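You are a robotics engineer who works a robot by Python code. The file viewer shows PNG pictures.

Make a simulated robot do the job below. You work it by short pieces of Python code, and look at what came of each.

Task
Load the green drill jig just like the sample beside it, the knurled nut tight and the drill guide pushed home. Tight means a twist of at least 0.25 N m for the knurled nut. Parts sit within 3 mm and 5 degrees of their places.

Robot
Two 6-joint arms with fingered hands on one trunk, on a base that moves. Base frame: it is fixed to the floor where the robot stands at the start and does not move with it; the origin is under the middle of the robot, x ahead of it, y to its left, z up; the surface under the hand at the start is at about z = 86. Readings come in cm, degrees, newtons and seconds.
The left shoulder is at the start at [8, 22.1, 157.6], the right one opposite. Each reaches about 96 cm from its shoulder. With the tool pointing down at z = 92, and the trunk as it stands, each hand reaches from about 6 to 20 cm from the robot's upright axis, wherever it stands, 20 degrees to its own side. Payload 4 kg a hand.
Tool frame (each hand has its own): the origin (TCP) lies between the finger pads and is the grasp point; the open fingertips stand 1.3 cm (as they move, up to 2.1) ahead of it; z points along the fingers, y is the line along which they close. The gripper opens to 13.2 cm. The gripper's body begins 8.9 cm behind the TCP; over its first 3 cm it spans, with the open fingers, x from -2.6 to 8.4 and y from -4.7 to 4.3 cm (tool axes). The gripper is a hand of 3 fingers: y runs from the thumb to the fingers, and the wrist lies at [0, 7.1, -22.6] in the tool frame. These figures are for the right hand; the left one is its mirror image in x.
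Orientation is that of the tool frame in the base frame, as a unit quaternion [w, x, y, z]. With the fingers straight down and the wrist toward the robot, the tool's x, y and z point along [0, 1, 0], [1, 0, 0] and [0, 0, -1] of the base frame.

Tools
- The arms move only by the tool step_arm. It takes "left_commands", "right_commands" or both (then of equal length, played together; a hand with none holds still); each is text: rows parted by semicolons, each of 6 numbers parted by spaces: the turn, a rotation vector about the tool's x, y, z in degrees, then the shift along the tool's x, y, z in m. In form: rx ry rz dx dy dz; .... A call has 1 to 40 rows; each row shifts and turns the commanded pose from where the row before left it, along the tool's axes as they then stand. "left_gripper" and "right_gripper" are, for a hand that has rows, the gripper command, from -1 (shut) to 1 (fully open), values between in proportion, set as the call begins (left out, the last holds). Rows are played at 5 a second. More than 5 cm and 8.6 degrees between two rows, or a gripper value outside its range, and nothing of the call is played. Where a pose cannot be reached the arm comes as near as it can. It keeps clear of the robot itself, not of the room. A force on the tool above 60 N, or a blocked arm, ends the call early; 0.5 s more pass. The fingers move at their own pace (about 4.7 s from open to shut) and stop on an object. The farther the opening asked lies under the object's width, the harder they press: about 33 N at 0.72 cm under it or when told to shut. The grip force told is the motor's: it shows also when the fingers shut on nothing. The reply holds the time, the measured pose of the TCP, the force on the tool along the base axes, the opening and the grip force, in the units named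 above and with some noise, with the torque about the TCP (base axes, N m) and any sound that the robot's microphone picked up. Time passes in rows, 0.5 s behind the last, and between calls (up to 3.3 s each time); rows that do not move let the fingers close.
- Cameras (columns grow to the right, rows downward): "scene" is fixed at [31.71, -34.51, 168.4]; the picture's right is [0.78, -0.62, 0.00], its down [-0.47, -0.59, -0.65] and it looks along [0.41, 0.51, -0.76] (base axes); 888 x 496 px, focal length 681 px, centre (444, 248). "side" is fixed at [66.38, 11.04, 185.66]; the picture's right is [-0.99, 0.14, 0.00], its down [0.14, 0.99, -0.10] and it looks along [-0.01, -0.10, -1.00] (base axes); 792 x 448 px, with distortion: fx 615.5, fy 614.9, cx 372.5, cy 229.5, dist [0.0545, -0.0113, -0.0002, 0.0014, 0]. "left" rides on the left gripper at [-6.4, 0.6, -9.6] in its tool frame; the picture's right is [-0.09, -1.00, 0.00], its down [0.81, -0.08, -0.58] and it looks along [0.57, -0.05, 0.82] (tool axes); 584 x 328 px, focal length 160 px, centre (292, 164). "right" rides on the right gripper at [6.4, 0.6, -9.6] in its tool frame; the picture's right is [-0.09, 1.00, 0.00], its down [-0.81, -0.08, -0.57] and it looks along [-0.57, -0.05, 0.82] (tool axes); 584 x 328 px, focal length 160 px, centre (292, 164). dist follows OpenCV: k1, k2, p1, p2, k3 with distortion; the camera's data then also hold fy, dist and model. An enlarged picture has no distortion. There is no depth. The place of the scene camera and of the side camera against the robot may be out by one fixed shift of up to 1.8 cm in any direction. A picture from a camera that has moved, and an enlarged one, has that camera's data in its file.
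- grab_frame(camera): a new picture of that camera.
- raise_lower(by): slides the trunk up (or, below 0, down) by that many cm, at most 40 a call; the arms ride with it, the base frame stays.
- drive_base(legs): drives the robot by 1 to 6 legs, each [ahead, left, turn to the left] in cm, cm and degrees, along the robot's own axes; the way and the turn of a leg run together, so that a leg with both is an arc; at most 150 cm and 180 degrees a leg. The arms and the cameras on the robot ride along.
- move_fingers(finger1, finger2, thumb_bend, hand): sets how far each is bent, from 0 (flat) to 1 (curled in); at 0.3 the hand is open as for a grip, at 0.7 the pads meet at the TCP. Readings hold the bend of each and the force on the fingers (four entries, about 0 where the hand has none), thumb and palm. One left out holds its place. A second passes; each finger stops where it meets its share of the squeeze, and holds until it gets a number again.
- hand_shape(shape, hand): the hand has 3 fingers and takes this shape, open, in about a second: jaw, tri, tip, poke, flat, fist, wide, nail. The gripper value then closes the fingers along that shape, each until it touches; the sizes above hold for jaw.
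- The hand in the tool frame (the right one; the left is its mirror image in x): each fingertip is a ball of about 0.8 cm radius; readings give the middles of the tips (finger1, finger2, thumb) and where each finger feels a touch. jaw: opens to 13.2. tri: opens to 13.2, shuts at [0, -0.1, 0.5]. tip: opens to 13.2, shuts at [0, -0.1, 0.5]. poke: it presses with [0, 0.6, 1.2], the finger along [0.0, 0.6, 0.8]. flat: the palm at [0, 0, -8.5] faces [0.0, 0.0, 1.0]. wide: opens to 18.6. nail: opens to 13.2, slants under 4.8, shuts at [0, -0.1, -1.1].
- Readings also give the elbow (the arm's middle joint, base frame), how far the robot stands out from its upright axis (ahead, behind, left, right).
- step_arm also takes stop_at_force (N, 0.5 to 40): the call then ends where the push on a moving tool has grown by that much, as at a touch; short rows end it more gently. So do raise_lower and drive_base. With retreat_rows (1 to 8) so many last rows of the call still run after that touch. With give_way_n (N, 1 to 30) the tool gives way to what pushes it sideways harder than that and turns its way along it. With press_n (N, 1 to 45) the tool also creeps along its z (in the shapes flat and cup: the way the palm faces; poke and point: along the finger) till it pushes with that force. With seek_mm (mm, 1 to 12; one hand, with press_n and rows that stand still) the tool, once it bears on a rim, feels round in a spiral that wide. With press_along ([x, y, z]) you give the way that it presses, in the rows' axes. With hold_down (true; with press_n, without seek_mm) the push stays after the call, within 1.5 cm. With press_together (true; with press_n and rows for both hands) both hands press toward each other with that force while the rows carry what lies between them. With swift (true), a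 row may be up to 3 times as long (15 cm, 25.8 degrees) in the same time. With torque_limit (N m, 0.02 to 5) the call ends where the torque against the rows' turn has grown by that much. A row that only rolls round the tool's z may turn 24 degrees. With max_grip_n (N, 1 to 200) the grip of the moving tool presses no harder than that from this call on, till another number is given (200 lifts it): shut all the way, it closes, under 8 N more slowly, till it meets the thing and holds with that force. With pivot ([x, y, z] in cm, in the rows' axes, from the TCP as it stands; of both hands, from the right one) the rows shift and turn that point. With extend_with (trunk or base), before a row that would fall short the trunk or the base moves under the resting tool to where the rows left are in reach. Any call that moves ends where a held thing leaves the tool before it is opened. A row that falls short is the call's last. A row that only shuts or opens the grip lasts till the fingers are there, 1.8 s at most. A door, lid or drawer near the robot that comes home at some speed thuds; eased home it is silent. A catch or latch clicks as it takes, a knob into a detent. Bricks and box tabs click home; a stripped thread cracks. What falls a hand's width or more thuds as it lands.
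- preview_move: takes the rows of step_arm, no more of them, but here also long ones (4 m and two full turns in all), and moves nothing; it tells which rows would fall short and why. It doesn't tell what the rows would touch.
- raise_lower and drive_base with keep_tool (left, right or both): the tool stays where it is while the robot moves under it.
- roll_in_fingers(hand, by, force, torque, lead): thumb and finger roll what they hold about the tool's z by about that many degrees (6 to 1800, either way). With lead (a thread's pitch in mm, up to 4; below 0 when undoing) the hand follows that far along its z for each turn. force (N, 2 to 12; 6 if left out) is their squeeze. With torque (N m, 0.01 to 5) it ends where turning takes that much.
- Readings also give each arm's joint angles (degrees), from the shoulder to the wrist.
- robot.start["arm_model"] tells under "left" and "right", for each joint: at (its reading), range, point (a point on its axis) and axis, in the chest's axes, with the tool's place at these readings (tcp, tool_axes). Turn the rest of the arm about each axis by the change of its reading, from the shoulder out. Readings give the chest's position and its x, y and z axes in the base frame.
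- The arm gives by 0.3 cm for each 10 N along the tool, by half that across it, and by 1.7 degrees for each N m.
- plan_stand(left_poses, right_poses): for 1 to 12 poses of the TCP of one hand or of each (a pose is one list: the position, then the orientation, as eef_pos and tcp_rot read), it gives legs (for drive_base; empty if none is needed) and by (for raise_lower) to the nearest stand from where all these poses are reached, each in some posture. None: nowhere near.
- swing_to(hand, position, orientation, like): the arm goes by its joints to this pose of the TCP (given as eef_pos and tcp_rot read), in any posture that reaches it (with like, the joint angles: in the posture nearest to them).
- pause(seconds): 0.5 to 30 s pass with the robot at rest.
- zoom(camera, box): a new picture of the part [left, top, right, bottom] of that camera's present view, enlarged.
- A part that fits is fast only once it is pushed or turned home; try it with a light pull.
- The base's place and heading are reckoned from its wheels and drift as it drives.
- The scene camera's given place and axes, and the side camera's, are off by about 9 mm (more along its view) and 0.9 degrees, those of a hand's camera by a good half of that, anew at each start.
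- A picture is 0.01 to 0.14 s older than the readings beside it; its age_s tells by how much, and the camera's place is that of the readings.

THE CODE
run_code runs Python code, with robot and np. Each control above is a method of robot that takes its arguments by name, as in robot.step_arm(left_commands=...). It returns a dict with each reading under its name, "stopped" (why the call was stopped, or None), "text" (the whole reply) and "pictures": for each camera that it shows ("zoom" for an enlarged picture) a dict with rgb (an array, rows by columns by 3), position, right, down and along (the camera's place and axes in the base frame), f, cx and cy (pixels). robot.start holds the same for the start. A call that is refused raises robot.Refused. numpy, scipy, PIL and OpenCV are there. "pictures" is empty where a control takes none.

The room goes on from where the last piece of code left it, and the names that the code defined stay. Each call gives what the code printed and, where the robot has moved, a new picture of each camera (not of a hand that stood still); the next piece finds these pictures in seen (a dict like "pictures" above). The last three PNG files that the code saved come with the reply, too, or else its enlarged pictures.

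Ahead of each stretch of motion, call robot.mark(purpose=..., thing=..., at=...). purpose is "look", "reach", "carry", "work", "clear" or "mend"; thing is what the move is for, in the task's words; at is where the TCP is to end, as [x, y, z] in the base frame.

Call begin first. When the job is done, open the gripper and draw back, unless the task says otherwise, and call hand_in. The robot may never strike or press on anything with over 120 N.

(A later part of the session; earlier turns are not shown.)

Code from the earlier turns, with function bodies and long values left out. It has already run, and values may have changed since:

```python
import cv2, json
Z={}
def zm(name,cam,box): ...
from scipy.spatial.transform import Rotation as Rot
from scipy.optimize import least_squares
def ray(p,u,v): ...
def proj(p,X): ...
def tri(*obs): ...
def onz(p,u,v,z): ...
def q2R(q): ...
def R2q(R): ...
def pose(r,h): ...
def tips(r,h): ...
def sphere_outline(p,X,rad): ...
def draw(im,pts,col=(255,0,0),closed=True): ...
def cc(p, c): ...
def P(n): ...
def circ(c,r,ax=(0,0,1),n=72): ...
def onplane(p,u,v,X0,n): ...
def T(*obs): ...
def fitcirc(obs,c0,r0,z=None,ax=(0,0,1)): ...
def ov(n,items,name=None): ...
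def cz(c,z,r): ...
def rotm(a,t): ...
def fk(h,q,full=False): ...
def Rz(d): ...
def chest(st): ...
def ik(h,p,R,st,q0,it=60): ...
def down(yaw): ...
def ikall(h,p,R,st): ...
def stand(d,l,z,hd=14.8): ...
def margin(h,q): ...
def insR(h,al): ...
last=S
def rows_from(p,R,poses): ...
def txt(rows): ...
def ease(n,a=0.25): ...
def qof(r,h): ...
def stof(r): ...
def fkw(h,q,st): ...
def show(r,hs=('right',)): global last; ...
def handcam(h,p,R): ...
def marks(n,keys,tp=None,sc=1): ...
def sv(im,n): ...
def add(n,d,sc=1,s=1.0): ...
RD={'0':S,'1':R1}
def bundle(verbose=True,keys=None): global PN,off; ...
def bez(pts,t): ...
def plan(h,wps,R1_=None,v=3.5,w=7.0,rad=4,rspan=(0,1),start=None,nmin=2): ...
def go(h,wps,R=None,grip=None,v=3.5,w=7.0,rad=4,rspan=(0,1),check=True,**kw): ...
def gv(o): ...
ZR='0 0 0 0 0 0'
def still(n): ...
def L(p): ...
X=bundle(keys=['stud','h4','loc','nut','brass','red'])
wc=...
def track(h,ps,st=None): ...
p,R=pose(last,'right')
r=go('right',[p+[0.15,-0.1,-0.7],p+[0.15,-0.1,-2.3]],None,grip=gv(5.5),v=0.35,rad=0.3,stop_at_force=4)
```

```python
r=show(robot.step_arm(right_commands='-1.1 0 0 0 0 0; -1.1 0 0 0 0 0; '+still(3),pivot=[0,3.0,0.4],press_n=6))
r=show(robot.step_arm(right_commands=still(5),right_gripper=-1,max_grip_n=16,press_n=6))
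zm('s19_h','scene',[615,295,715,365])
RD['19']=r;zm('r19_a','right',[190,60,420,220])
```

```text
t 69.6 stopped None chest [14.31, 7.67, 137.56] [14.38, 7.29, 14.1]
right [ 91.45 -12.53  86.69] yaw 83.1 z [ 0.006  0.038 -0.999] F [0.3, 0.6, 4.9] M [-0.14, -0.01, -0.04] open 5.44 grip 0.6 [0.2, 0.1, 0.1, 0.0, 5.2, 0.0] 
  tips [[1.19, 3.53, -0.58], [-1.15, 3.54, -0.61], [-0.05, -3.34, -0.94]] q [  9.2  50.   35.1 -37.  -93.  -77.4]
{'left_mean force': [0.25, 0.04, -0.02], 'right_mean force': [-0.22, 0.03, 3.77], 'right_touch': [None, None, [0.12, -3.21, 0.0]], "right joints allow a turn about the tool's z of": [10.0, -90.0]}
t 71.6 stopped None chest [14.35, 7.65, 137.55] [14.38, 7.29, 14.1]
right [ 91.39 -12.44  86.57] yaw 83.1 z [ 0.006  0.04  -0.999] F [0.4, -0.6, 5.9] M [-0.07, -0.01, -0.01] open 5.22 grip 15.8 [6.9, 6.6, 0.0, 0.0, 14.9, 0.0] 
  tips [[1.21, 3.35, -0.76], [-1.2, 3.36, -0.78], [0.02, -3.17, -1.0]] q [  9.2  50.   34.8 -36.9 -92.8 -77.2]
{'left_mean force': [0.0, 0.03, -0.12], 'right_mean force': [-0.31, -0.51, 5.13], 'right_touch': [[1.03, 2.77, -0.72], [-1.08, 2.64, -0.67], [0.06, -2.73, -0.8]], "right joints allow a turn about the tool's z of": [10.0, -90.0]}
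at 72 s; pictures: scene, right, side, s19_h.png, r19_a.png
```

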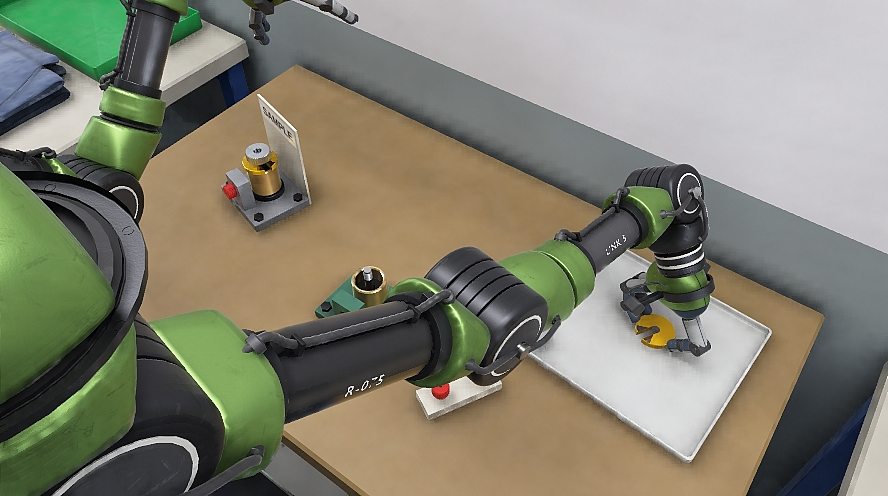

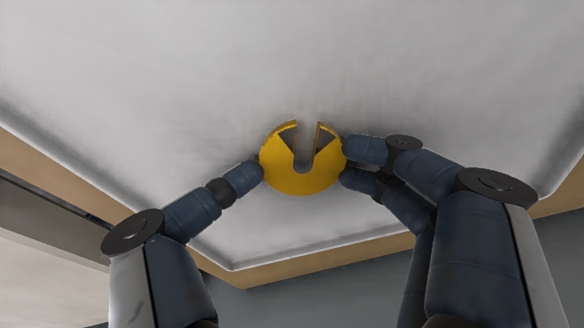

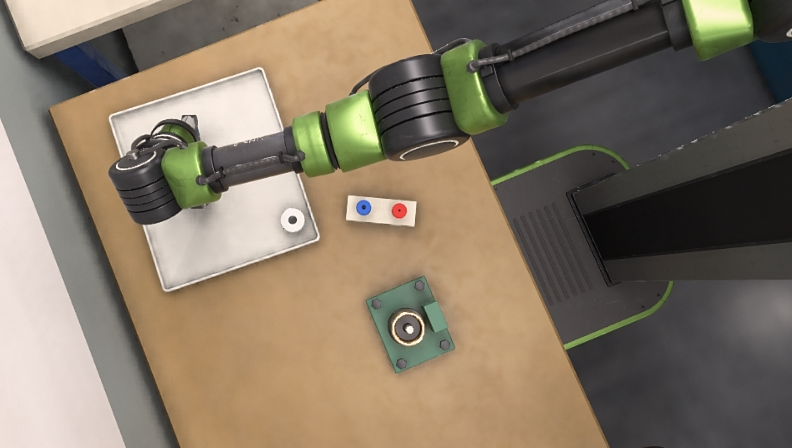

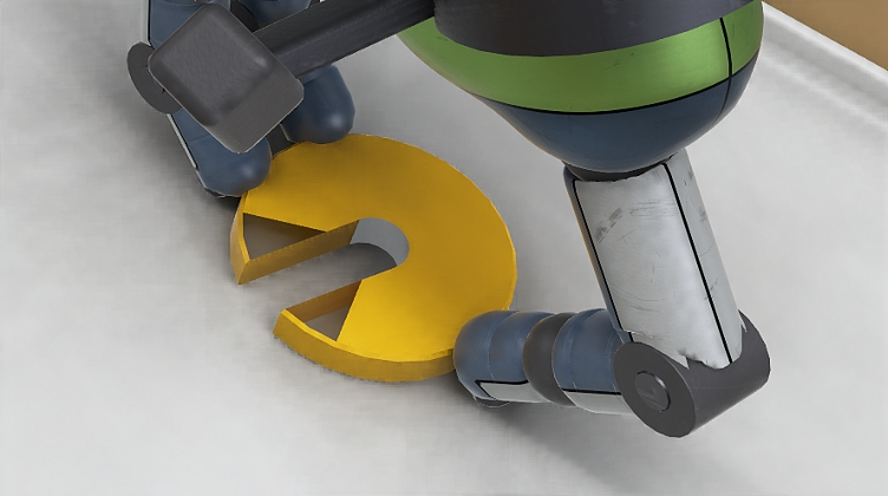

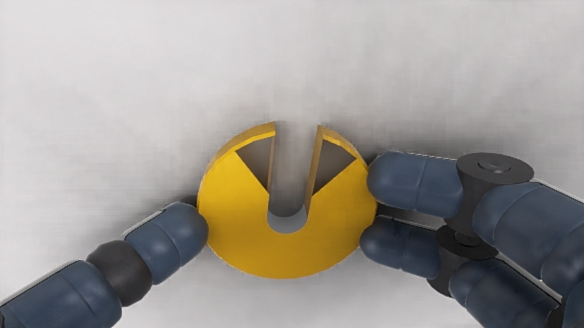

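```python
robot.mark(purpose='carry',thing='yellow slotted washer',at=[62.1,16.85,93.7])
p,R=pose(last,'right')
r=go('right',[p+[0,0,1.6]],None,v=0.5)
RD['20']=r;zm('r20_a','right',[190,60,420,220]);zm('s20_h','scene',[615,288,715,358])
sv(cv2.resize(Z['r20_a']['rgb'],None,fx=2,fy=2,interpolation=cv2.INTER_CUBIC),'o1')
```

```text
t 73.1 stopped None chest [14.41, 7.66, 137.67] [14.38, 7.29, 14.1]
right [ 91.41 -12.37  87.82] yaw 83.1 z [ 0.004  0.04  -0.999] F [0.6, 0.8, -1.8] M [-0.03, 0.02, -0.01] open 4.17 grip 15.7 [7.3, 7.5, 0.0, 0.0, 16.2, 0.0] 
  tips [[1.17, 3.0, -1.14], [-1.22, 2.9, -1.1], [-0.02, -2.92, -1.11]] q [  9.2  48.9  39.2 -37.  -95.4 -79.2]
{'right_touch': [[0.8, 2.52, -0.62], [-0.82, 2.56, -0.58], [-0.07, -2.87, -0.18]], "right joints allow a turn about the tool's z of": [10.0, -90.0]}
at 73 s; pictures: scene, right, side, r20_a.png, s20_h.png, o1.png
```

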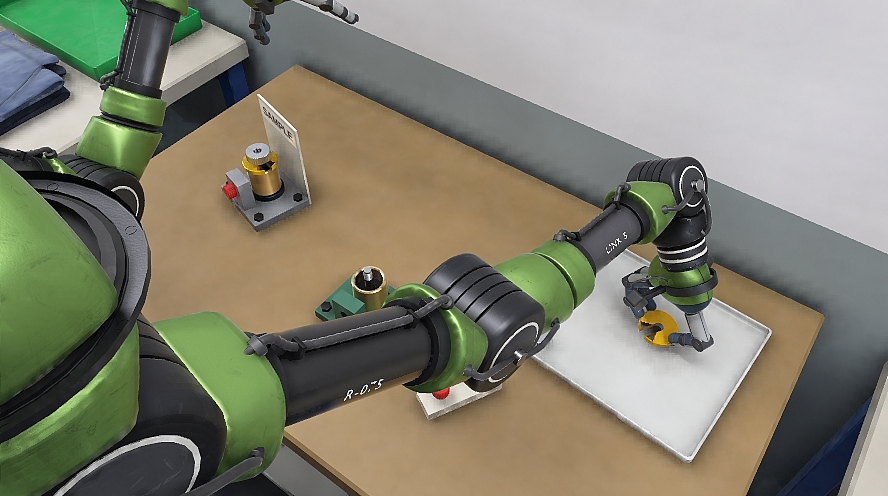

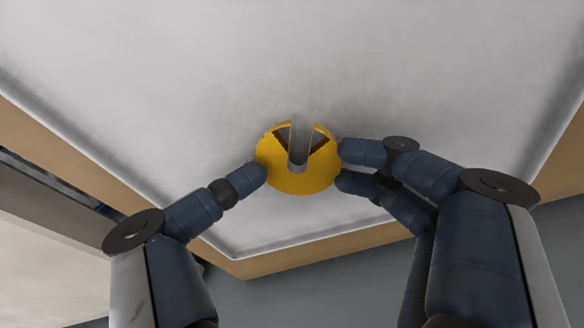

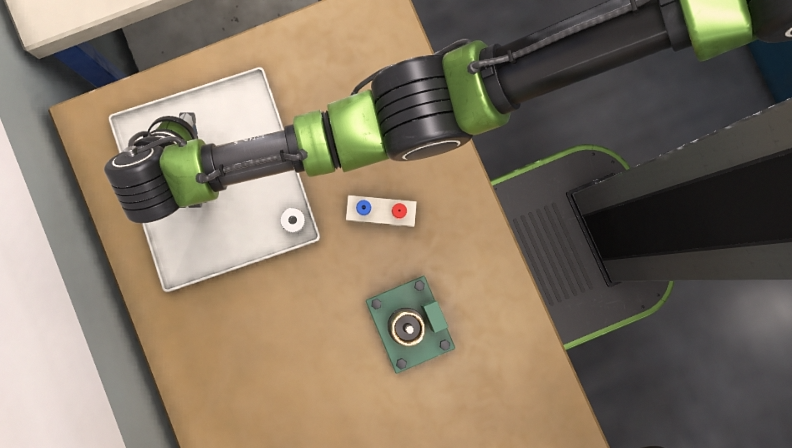

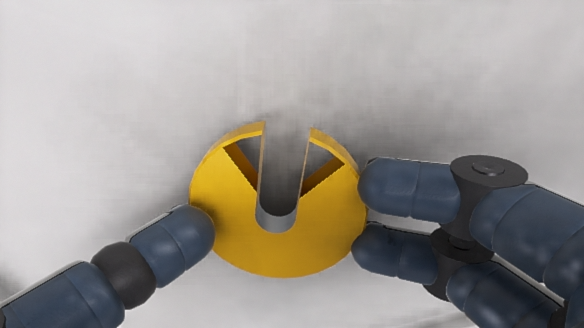

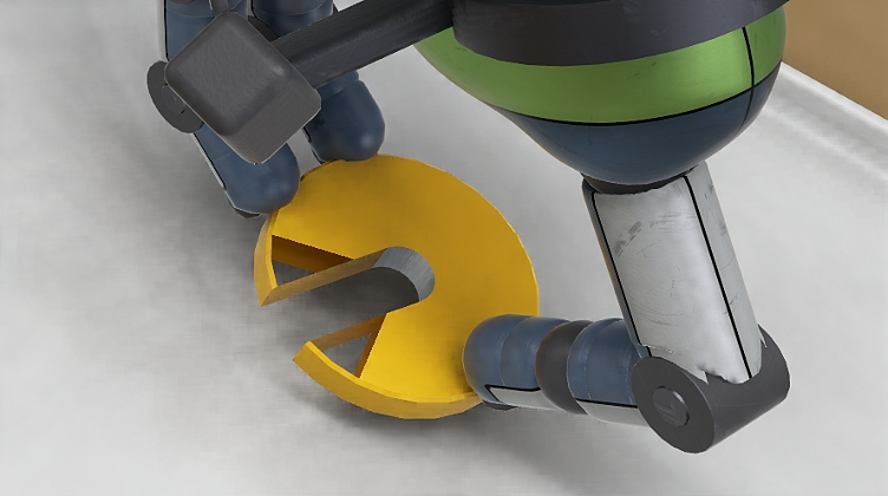

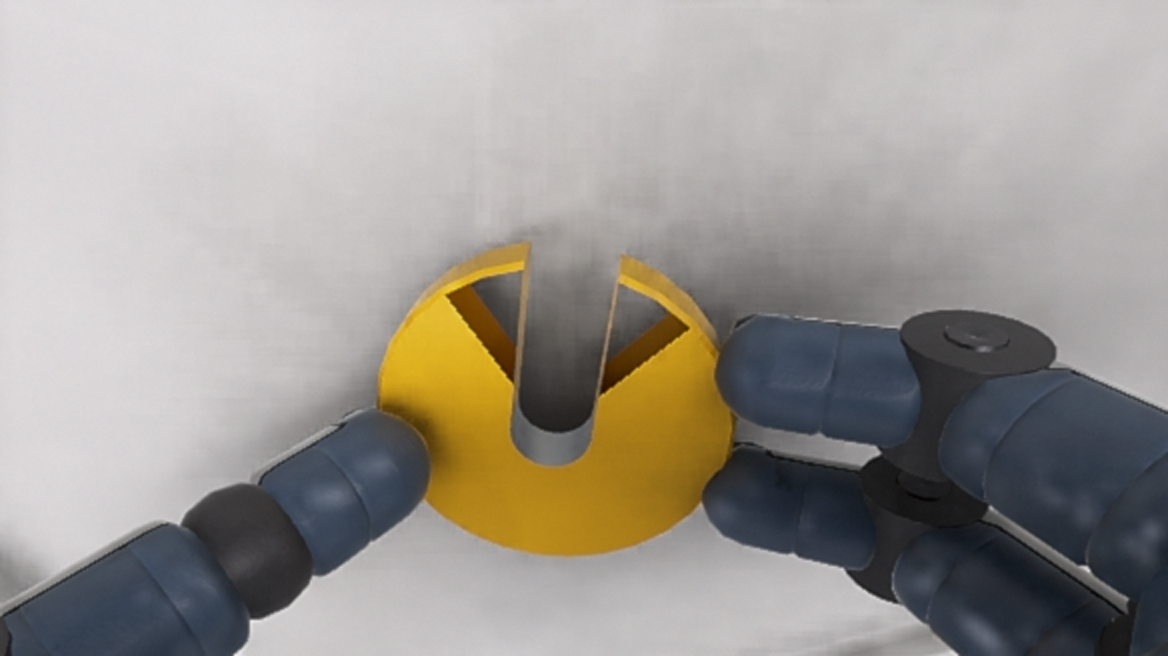

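```python
def wpose(pts):
    W0=np.array([X[k] for k in ['w1','w2','w3','w4']]);c0=np.array([wc[0],wc[1],X['w1'][2]])
    Rr,_=Rot.align_vectors(pts-pts.mean(0),W0-W0.mean(0));c=pts.mean(0)+Rr.apply(c0-W0.mean(0));return c,np.degrees(Rr.as_rotvec())
pts=[]
for k,a,b in [('w1',(272,235),(690,328)),('w2',(361,378),(445,295)),('w3',(353,258),(604,394)),('w4',(386,315),(512,382))]:
    t=T(('s20_h',*a),('r20_a',b[0]/2,b[1]/2));print(k,*t);pts.append(t[0])
print(wpose(np.array(pts)))
r=show(robot.pause(seconds=2.5))
RD['21']=r;zm('r21_a','right',[190,60,420,220]);zm('s21_h','scene',[615,288,715,358])
def yel(im):
    im=im.astype(float);return (im[...,0]-im[...,2]>70)
for a,b in (('r20_a','r21_a'),('s20_h','s21_h')):
    for n in (a,b):
        m=yel(Z[n]['rgb']);m[:150 if n[0]=='s' else 0]=False;print(n,m.sum(),np.argwhere(m).mean(0))
```

```text
w1 [ 90.132 -10.39   88.226] [0.001 0.001]
w2 [ 88.819 -13.771  88.232] [0.003 0.003]
w3 [ 90.97  -11.804  88.24 ] [0.007 0.007]
w4 [ 90.351 -13.148  88.332] [0.026 0.026]
(array([ 91.474, -12.812,  88.327]), array([-1.466, -2.28 , -5.286]))
t 75.6 stopped None chest [14.42, 7.66, 137.67] [14.38, 7.29, 14.1]
right [ 91.41 -12.32  87.82] yaw 83.1 z [ 0.004  0.04  -0.999] F [0.8, 0.1, -0.3] M [-0.04, 0.03, -0.03] open 4.17 grip 15.7 [7.6, 7.5, 0.0, 0.1, 16.9, 0.1] 
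  tips [[1.21, 2.99, -1.0], [-1.21, 2.94, -0.99], [0.05, -2.91, -1.39]] q [  9.2  48.9  39.2 -37.  -95.5 -79.2]
{'left_mean force': [0.11, -0.04, -0.23], 'right_mean force': [0.09, -0.02, -1.26], 'right_touch': [[0.96, 2.57, -0.72], [-0.82, 2.53, -0.55], [-0.15, -2.91, -0.24]]}
r20_a 15015 [210.292 278.703]
r21_a 14807 [210.314 280.331]
s20_h 41718 [276.995 400.516]
s21_h 41685 [272.397 394.177]
at 76 s; pictures: scene, side, r21_a.png, s21_h.png
```

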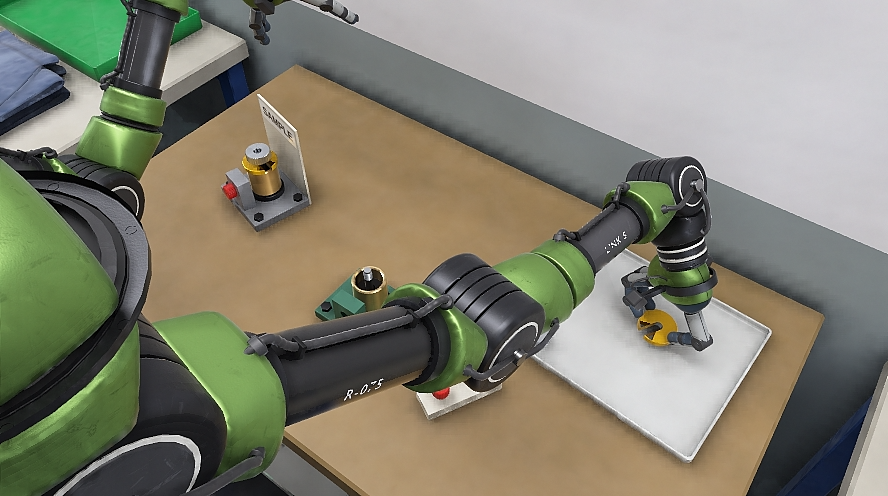

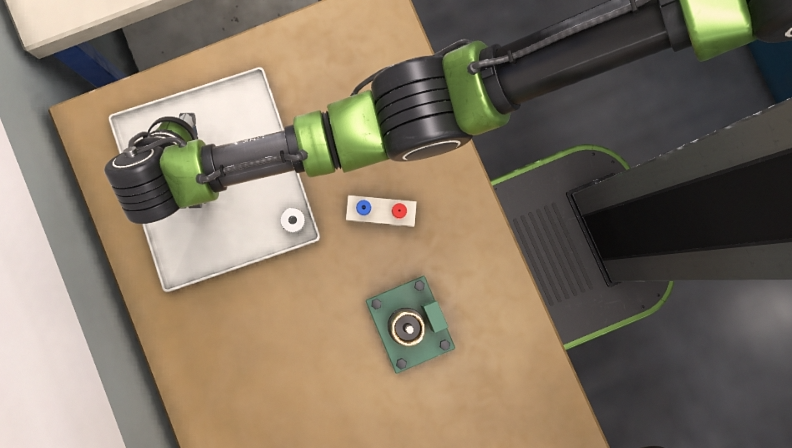

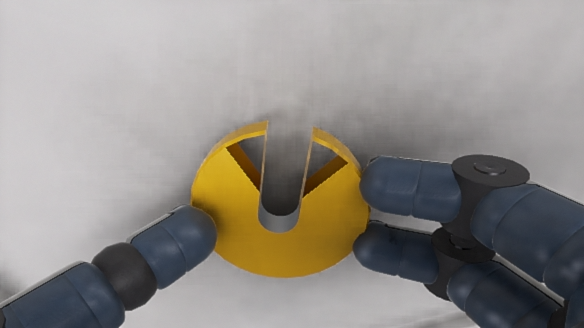

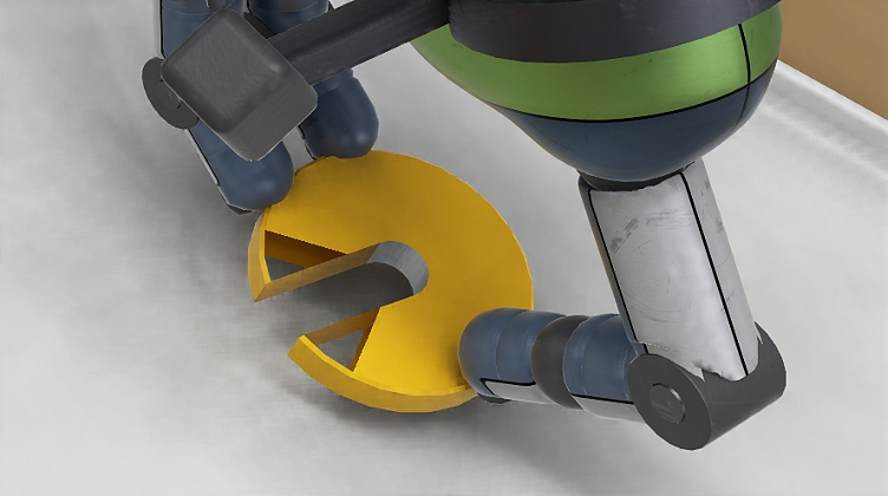

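```python
pts=[]
for k,a,b in [('w1',(265,230),(348,162)),('w2',(355,369),(226,147.5)),('w3',(347,253),(305,196)),('w4',(380,307),(259,191))]:
    t=T(('s21_h',*a),('r21_a',*b));pts.append(t[0])
print(wpose(np.array(pts)))
r=show(robot.pause(seconds=2.0))
RD['22']=r;zm('r22_a','right',[190,60,420,220]);zm('s22_h','scene',[615,288,715,358])
for n in ('r21_a','r22_a','s21_h','s22_h'):
    m=yel(Z[n]['rgb']);m[:140 if n[0]=='s' else 0]=False;print(n,m.sum(),np.argwhere(m).mean(0))
sv(np.clip(np.abs(Z['s22_h']['rgb'].astype(int)-Z['s21_h']['rgb'])*3,0,255).astype(np.uint8),'o1')
```

```text
(array([ 91.404, -12.635,  88.355]), array([ 0.661,  1.883, -3.816]))
t 77.6 stopped None chest [14.42, 7.66, 137.67] [14.38, 7.29, 14.1]
right [ 91.41 -12.32  87.82] yaw 83.1 z [ 0.004  0.04  -0.999] F [-1.5, 0.7, -1.7] M [0.0, 0.03, 0.0] open 4.6 grip 15.4 [8.8, 7.8, 0.0, 0.0, 18.3, 0.0] 
  tips [[1.2, 3.13, -0.82], [-1.19, 3.01, -0.88], [-0.04, -2.82, -1.29]] q [  9.2  48.9  39.2 -37.  -95.5 -79.2]
{'left_mean force': [0.14, 0.07, 0.07], 'right_mean force': [-0.09, 0.1, -1.2], 'right_touch': [[0.87, 2.58, -0.84], [-0.95, 2.6, -0.76], [-0.12, -2.7, -0.31]]}
r21_a 14807 [210.314 280.331]
r22_a 14955 [210.32  282.425]
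s21_h 41685 [272.397 394.177]
s22_h 41746 [269.439 390.86 ]
at 78 s; pictures: scene, right, side, r22_a.png, s22_h.png, o1.png
```

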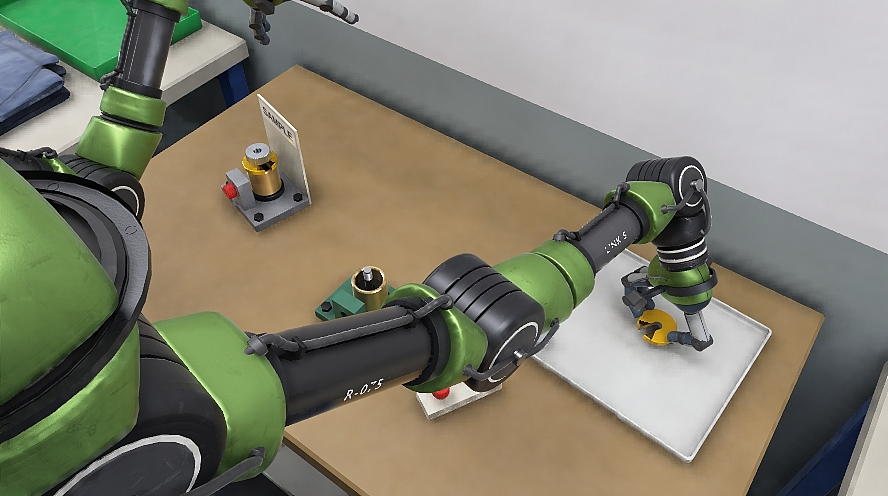

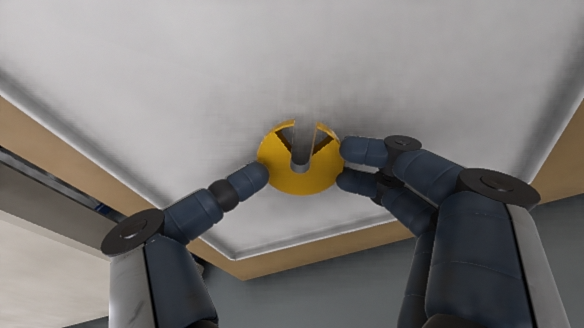

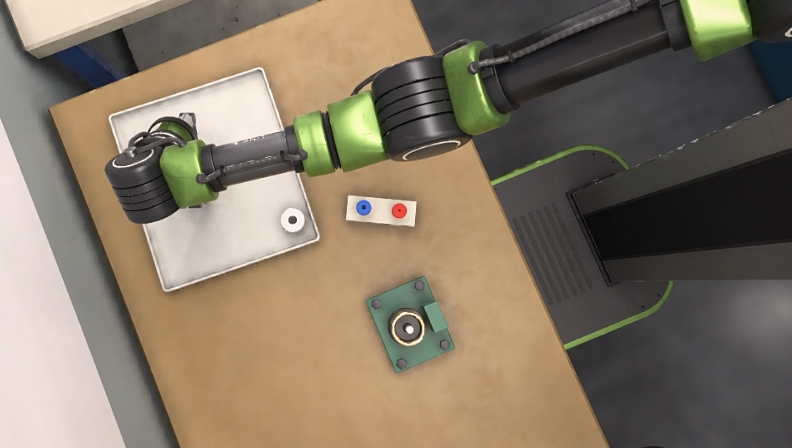

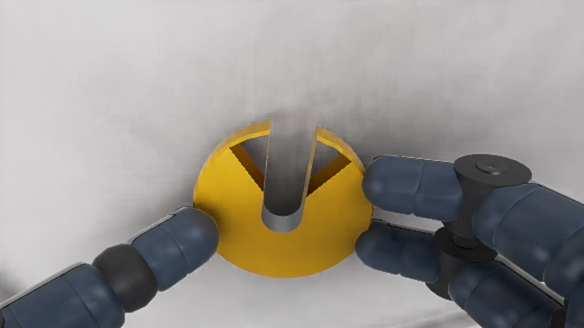

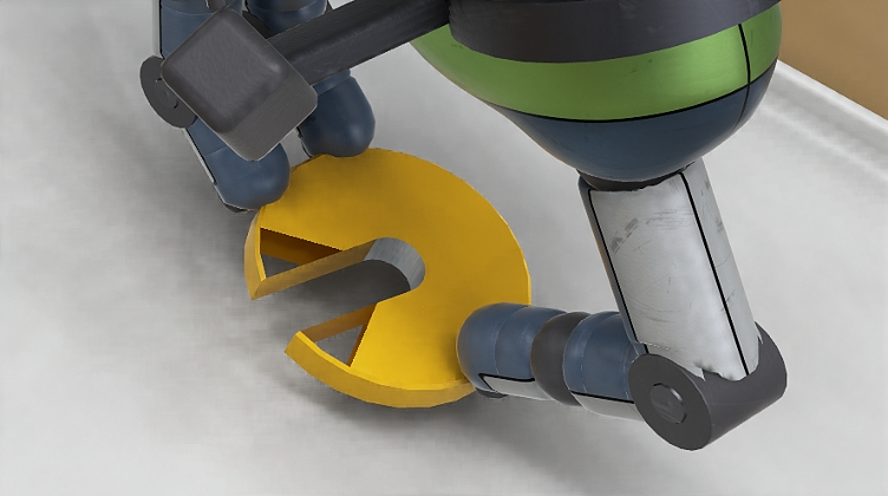

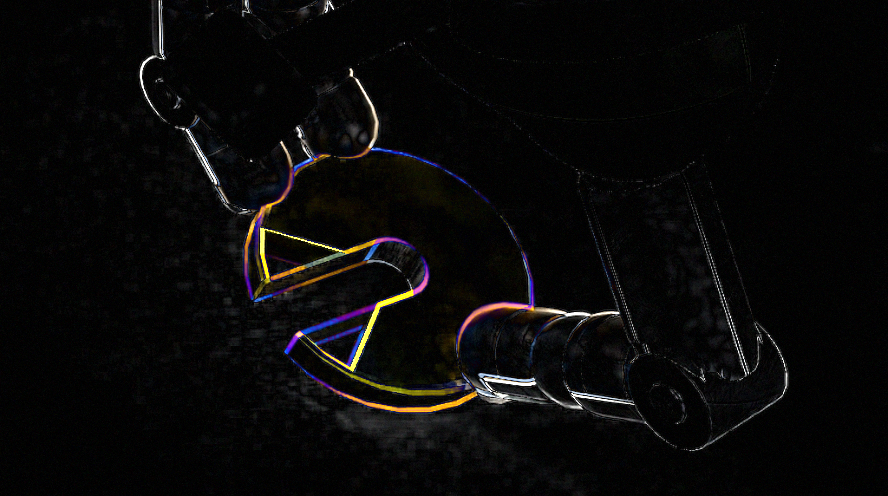

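```python
pts=[]
for k,a,b in [('w1',(260,227),(351,163)),('w2',(350,366),(229,148)),('w3',(342,250),(307.5,196.5)),('w4',(376,304),(262,191))]:
    t=T(('s22_h',*a),('r22_a',*b));pts.append(t[0])
c,rv=wpose(np.array(pts));print(c,rv)
p,R=pose(last,'right');cin=R.T@(c-p);print('in tool',cin)
Rp=Rz(120.5+4.0)@R
tg=np.array([X['stud'][0]+0.05,X['stud'][1],97.8])-Rp@cin;print(tg)
st=stof(last);st[3]+=15
o=track('right',plan('right',[tg+[0,0,2.5],tg],Rp,v=3.0,w=7.0,rad=2.0,rspan=(0,0.93),start=(p+[0,0,15],R))+[(tg-[0,0,4],Rp)],st)
assert o[:,6].max()<0.05
r=show(robot.raise_lower(by=15))
if r['stopped'] is None and r['right_finger_force']>10 and r['right_opening']>3.8:
    r=go('right',[tg+[0,0,2.5],tg],Rp,v=3.0,w=7.0,rad=2.0,rspan=(0,0.93))
    RD['23']=r;zm('r23_a','right',[190,60,420,220]);zm('s23_h','scene',[315,220,425,310]);zm('l23_a','left',[255,215,345,290])
    sv(marks('r23_a',['stud','A','B','C','D','blk1','blk2','blk3','blk4'],None,2),'o1');sv(marks('s23_h',['stud']),'o2');sv(marks('l23_a',['stud','A','B','D'],None,2),'o3')
```

```text
[ 91.402 -12.566  88.543] [-4.096 -4.699 -5.447]
in tool [-0.021 -0.216 -0.732]
[61.743 16.669 97.077]
min [ -27.3    1.1   37.4  -37.9  -95.  -167.2    0. ] max [  8.7  49.3 105.4  -8.1 -60.8 -79.7   0. ]
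t 80.1 stopped None chest [14.59, 7.65, 152.65] [14.38, 7.29, 14.1]
right [ 91.41 -12.52 102.75] yaw 83.1 z [ 0.004  0.04  -0.999] F [0.3, 0.3, -1.7] M [-0.01, 0.03, 0.0] open 4.6 grip 16.1 [8.8, 7.8, 0.0, 0.0, 18.3, 0.0] 
  tips [[1.2, 3.13, -0.82], [-1.19, 3.01, -0.88], [-0.04, -2.82, -1.29]] q [  9.3  48.9  39.1 -37.  -95.4 -79.2]
{'right_touch': [[0.88, 2.6, -0.83], [-0.86, 2.59, -0.9], [-0.1, -2.66, -0.25]]}
t 85.7 stopped None chest [14.4, 7.7, 152.66] [14.38, 7.29, 14.1]
right [61.62 16.74 97.14] yaw -152.4 z [-0.034 -0.021 -0.999] F [-1.0, 0.6, -0.7] M [-0.02, 0.01, 0.03] open 4.6 grip 15.5 [8.8, 7.8, 0.1, 0.0, 19.2, 0.0] 
  tips [[1.2, 3.13, -0.82], [-1.19, 3.01, -0.88], [-0.04, -2.82, -1.29]] q [ -27.5    1.1  103.3   -9.3  -67.8 -165.3]
{'right_touch': [[0.86, 2.67, -0.78], [-0.89, 2.62, -0.79], [-0.13, -2.68, -0.37]], "right joints allow a turn about the tool's z of": [90.0, 0.0]}
r23_a stud [529.8 374.7]
r23_a A [407.5 378.8]
r23_a B [632.7 401.8]
r23_a C [724.8  61. ]
r23_a D [421.1  13.1]
r23_a blk1 [733.9 417.4]
r23_a blk2 [794.8 255.1]
r23_a blk3 [697.7 243. ]
r23_a blk4 [651.  410.1]
s23_h stud [430.3 274.9]
l23_a stud [621.9 443. ]
l23_a A [491.5 196.9]
l23_a B [392.4 363.6]
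l23_a D [685.2 287.3]
at 86 s; pictures: scene, right, left, side, o1.png, o2.png, o3.png
```

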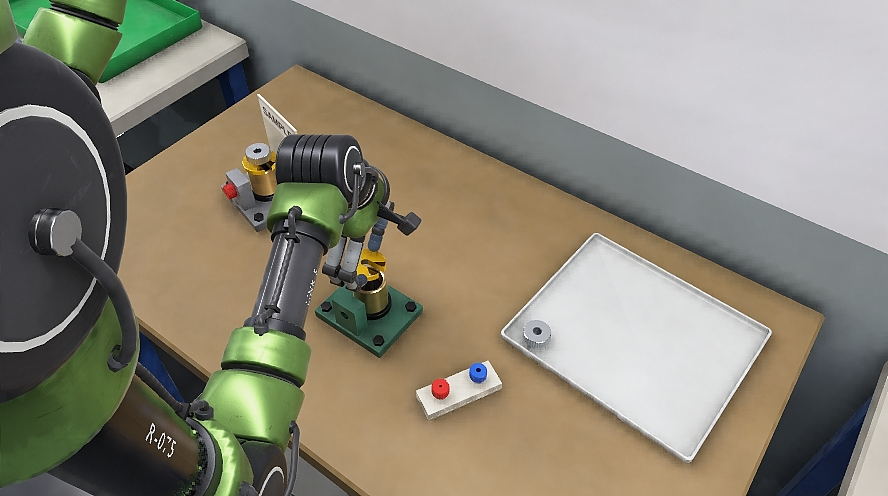

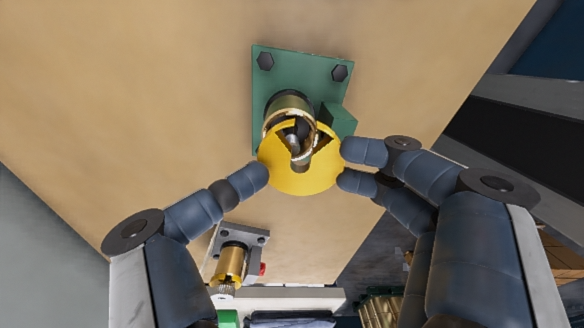

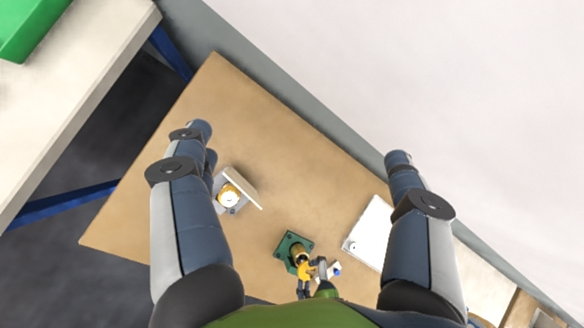

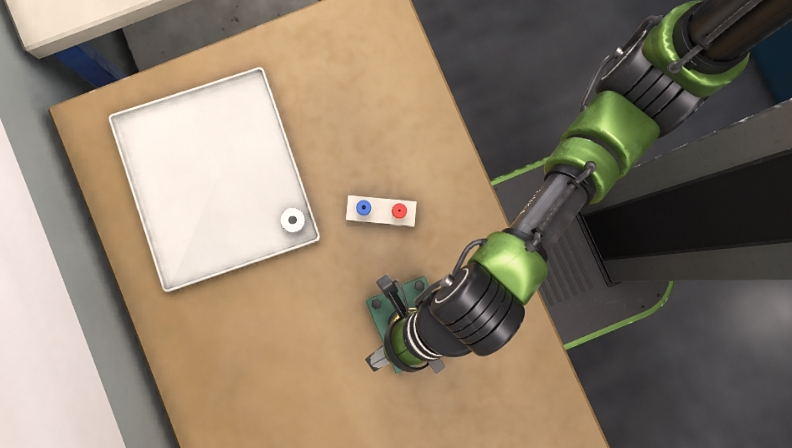

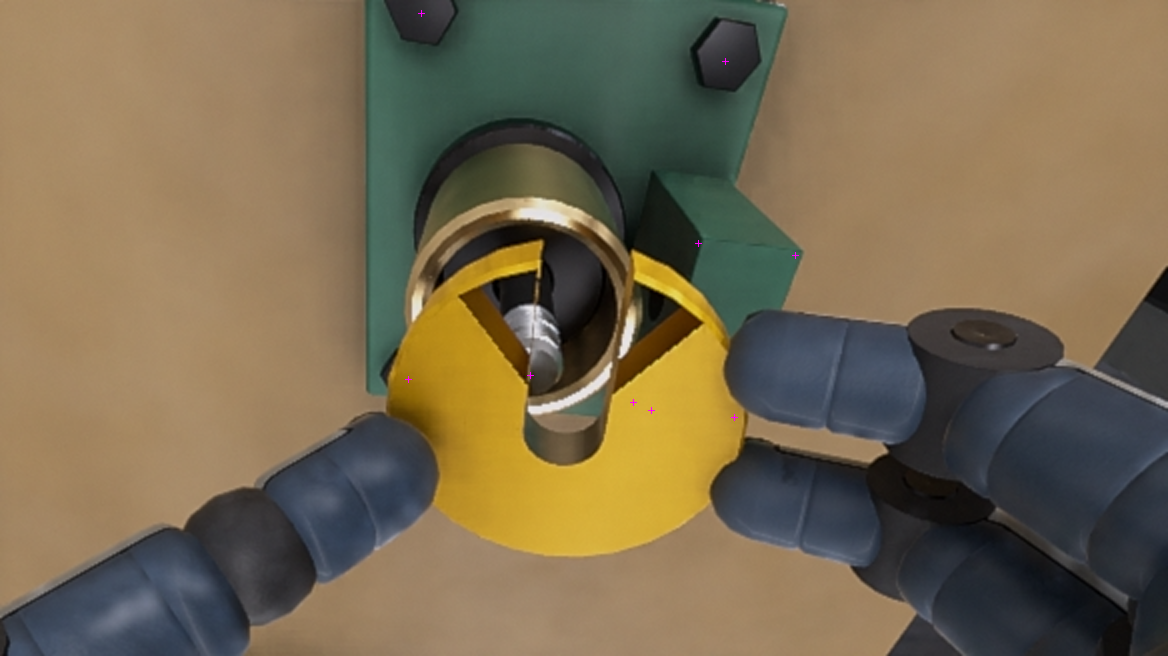

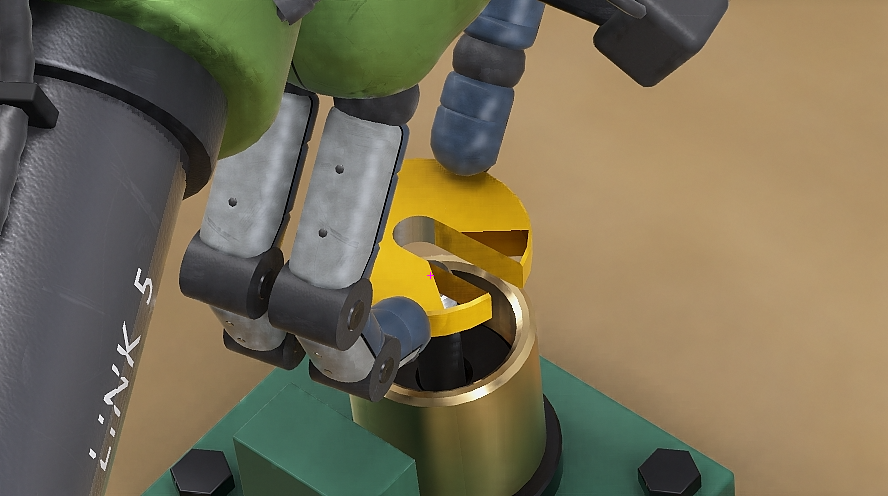

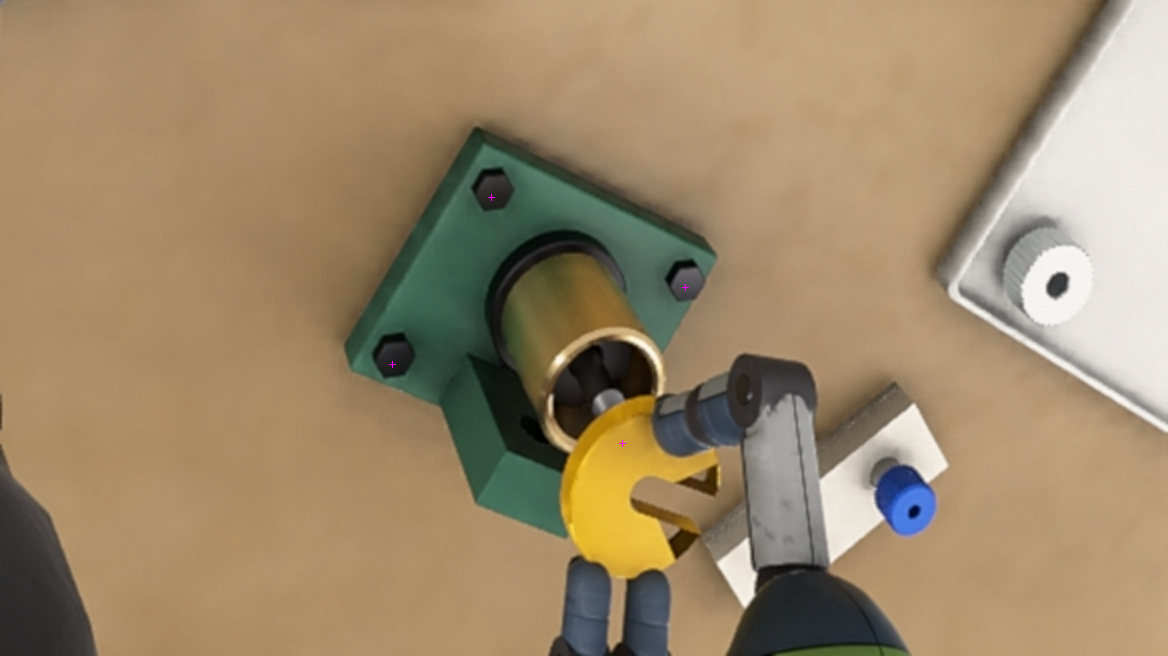

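```python
def local(n,d,sc=2,rot=0.15,tr=0.15):
    p0=P(n)
    def res(c):
        q=cc(p0,c);return np.concatenate([(proj(q,X[k])-((np.array(uv)+.5)/sc-.5))/0.7 for k,uv in d.items()]+[c[:3]/tr,c[3:]/rot])
    s=least_squares(res,np.zeros(6));print(n,s.x,np.abs(s.fun[:-6]).max().round(2));return cc(p0,s.x)
def h2(uv,sc=2): return (np.array(uv,float)+.5)/sc-.5
pr=local('r23_a',dict(stud=(534,367),C=(728,54),blk2=(802,252),blk3=(703,239)))
pl=local('l23_a',dict(A=(493,190),B=(394,357),D=(686,281),nut=(1058,285),blue=(913,511)))
ps=P('s23_h')
W0=np.array([X[k] for k in ['w1','w2','w3','w4']])-np.array([wc[0],wc[1],X['w1'][2]])
def fitw(obs,rims,c0):
    def res(x):
        Rw=Rot.from_rotvec(np.radians([x[3],x[4],0])).as_matrix()@Rz(x[5]);r=[]
        for p_,pts in obs:
            for i,uv in pts.items(): r+=list(proj(p_,x[:3]+Rw@W0[i])-uv)
        for p_,pts,rad,dz in rims:
            for uv in pts:
                c=x[:3]+dz*Rw[:,2];Y=onplane(p_,*uv,c,Rw[:,2]);r.append((np.linalg.norm(Y-c)-rad)*p_['f']/np.linalg.norm(Y-p_['position']))
        return r
    s=least_squares(res,np.r_[c0,0,0,120]);print('res',np.round(s.fun,1));return s.x
xw=fitw([(pr,{0:h2((704,324)),1:h2((459,294)),2:h2((616,391)),3:h2((526,380))}),(ps,{0:(442,309),1:(528,230),2:(428,262),3:(465,232)}),(pl,{0:h2((676,559)),2:h2((659,520)),3:h2((674,482))})],
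 [(pr,[h2(u) for u in [(570,556),(746,420),(387,405),(470,531),(680,521)]],2.8,-0.1),(pr,[h2(u) for u in [(563,464),(524,430),(603,435)]],0.645,0)],[62,17,97.8])
print(xw,'stud',X['stud'],'needed yaw',120.5)
```

```text
r23_a [-0.072  0.095  0.086 -0.026  0.007 -0.052] 1.66
l23_a [-0.015  0.146 -0.044 -0.07  -0.085 -0.137] 0.82
res [ 0.7 -0.8  2.1 -1.1 -1.4  1.   1.2  0.3  2.1  0.   1.6 -0.4  0.9 -1.3 -2.5 -0.4 -2.3 -0.  -2.  -0.9 -0.7 -0.1  1.   0.2 -0.2  0.1 -0.5 -0.8 -0.9 -0.8]
[ 61.593  16.573  98.     -2.21    4.675 121.971] stud [61.901 16.802 95.835] needed yaw 120.5
at 86 s; pictures: none, as the robot has not moved
```

```python
p,R=pose(last,'right');dR=Rz(-1.2)@Rot.from_rotvec(np.radians([-xw[3],-xw[4],0])*0.9).as_matrix()
cn=np.array([*X['stud'][:2],97.05]);tg=cn+dR@(p-xw[:3])
r=go('right',[tg],dR@R,v=0.5,w=2.5)
RD['24']=r;zm('r24_a','right',[190,50,420,220]);zm('s24_h','scene',[315,220,425,310]);zm('l24_a','left',[255,215,345,290])
sv(marks('r24_a',['C','D','blk2','blk3'],None,2),'o1');sv(marks('s24_h',['stud']),'o2');sv(marks('l24_a',['A','B','D'],None,2),'o3')
```

```text
t 86.7 stopped None chest [14.39, 7.7, 152.66] [14.38, 7.29, 14.1]
right [62.07 16.81 96.28] yaw -153.5 z [ 0.036  0.008 -0.999] F [-0.2, 1.5, -1.4] M [-0.02, -0.01, -0.01] open 4.6 grip 15.8 [8.8, 7.8, 0.1, 0.1, 19.1, 0.0] 
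  tips [[1.2, 3.13, -0.82], [-1.19, 3.01, -0.88], [0.0, -2.7, -1.42]] q [ -28.4   -0.9  103.   -12.5  -61.7 -162.2]
{'right_touch': [[0.91, 2.59, -0.8], [-0.96, 2.66, -0.76], [-0.16, -2.72, -0.3]], "right joints allow a turn about the tool's z of": [100.0, 0.0]}
r24_a C [781.4  95.9]
r24_a D [474.7  52.2]
r24_a blk2 [850.4 297.8]
r24_a blk3 [747.3 284.4]
s24_h stud [430.3 274.9]
l24_a A [491.5 196.7]
l24_a B [392.4 363.4]
l24_a D [685.2 287.1]
at 87 s; pictures: scene, right, side, o1.png, o2.png, o3.png
```

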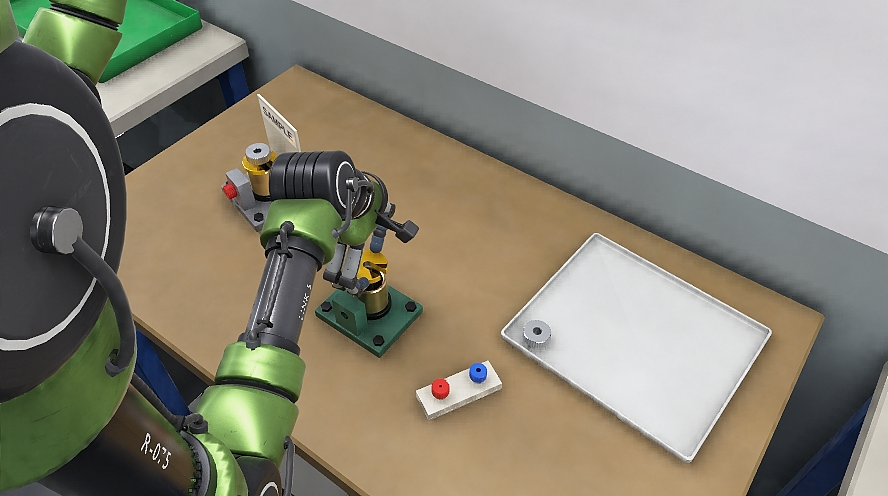

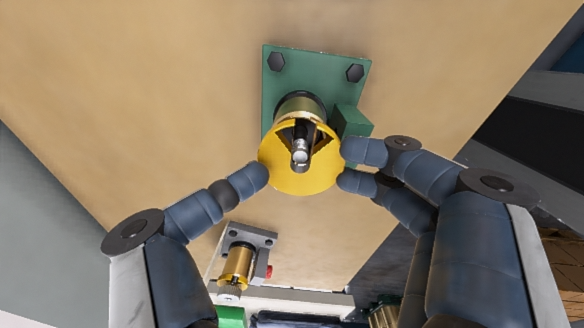

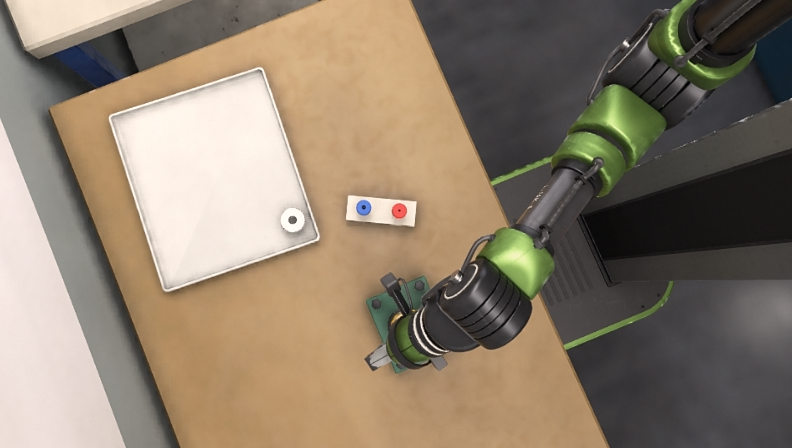

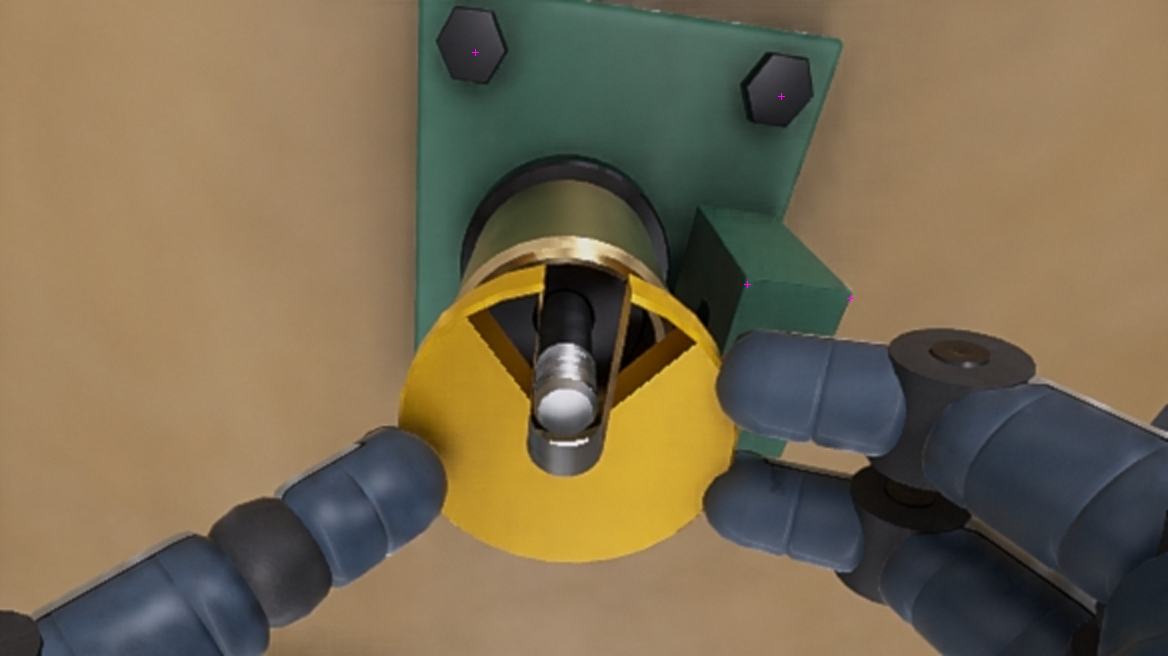

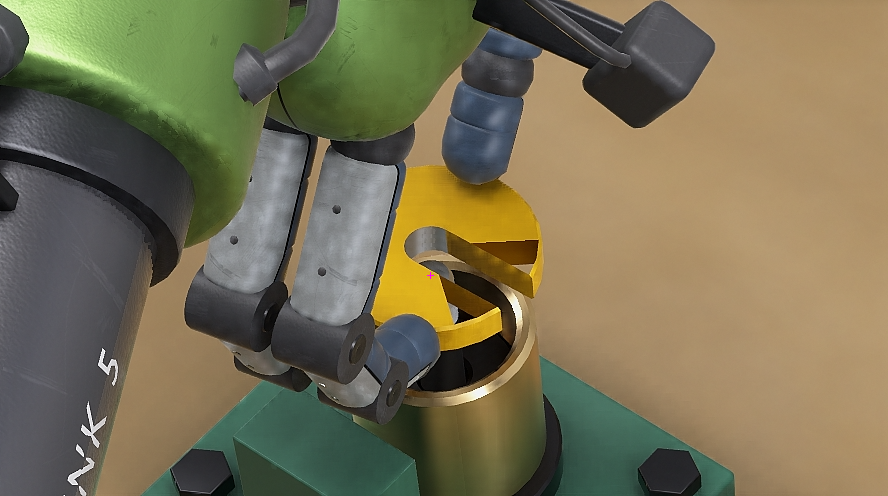

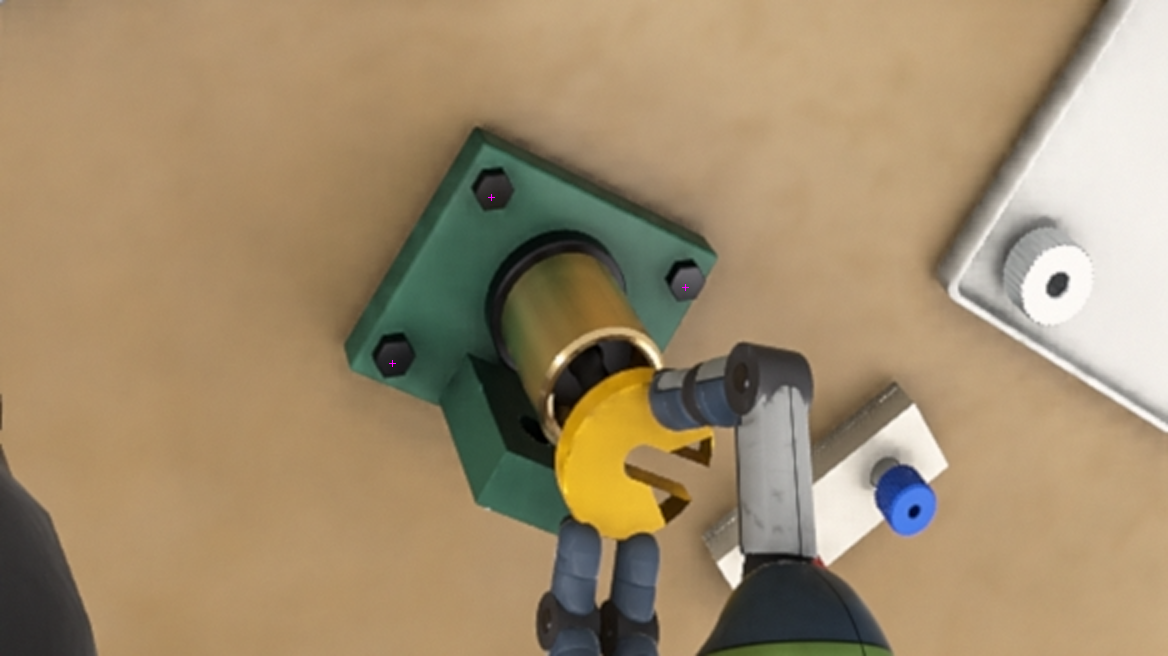

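```python
p,R=pose(last,'right')
r=go('right',[p+[0,0,-3.0]],None,v=0.35,stop_at_force=4)
RD['25']=r;zm('r25_a','right',[190,50,420,220]);zm('s25_h','scene',[315,235,425,325]);zm('l25_a','left',[255,215,345,290])
sv(marks('r25_a',['C','D','blk2','blk3','stud'],None,2),'o1');sv(marks('s25_h',['stud']),'o2');sv(marks('l25_a',['A','B','D'],None,2),'o3')
```

```text
t 89.3 stopped stopped in row 11 (right hand): the force on the tool changed by as much as was asked; the commanded pose now lies on the row's line, as far along as the tool got chest [14.41, 7.75, 152.65] [14.38, 7.29, 14.1]
right [62.17 16.9  93.81] yaw -153.5 z [ 0.037  0.015 -0.999] F [-0.5, 0.7, -0.1] M [0.01, -0.04, -0.03] open 4.65 grip 16.2 [9.5, 8.0, 0.1, 0.1, 19.2, 0.1] 
  tips [[1.22, 3.23, -0.87], [-1.19, 3.01, -0.88], [0.0, -2.7, -1.42]] q [ -28.5   -1.2   99.3  -13.1  -57.5 -161.1]
{'right_touch': [[0.87, 2.63, -0.82], [-0.87, 2.6, -0.77], [-0.07, -2.73, -0.45]], "right joints allow a turn about the tool's z of": [100.0, 0.0], 'stopped in row 11 (right hand)': "the force on the tool changed by as much as was asked; the commanded pose now lies on the row's line, as far along as the tool got"}
r25_a C [815.5 107.2]
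r25_a D [461.7  57.6]
r25_a blk2 [904.4 350. ]
r25_a blk3 [782.2 334.5]
r25_a stud [569.7 501.8]
s25_h stud [430.3 192.2]
l25_a A [493.5 197.8]
l25_a B [394.6 364.4]
l25_a D [687.3 287.9]
at 89 s; pictures: scene, right, side, o1.png, o2.png, o3.png
```

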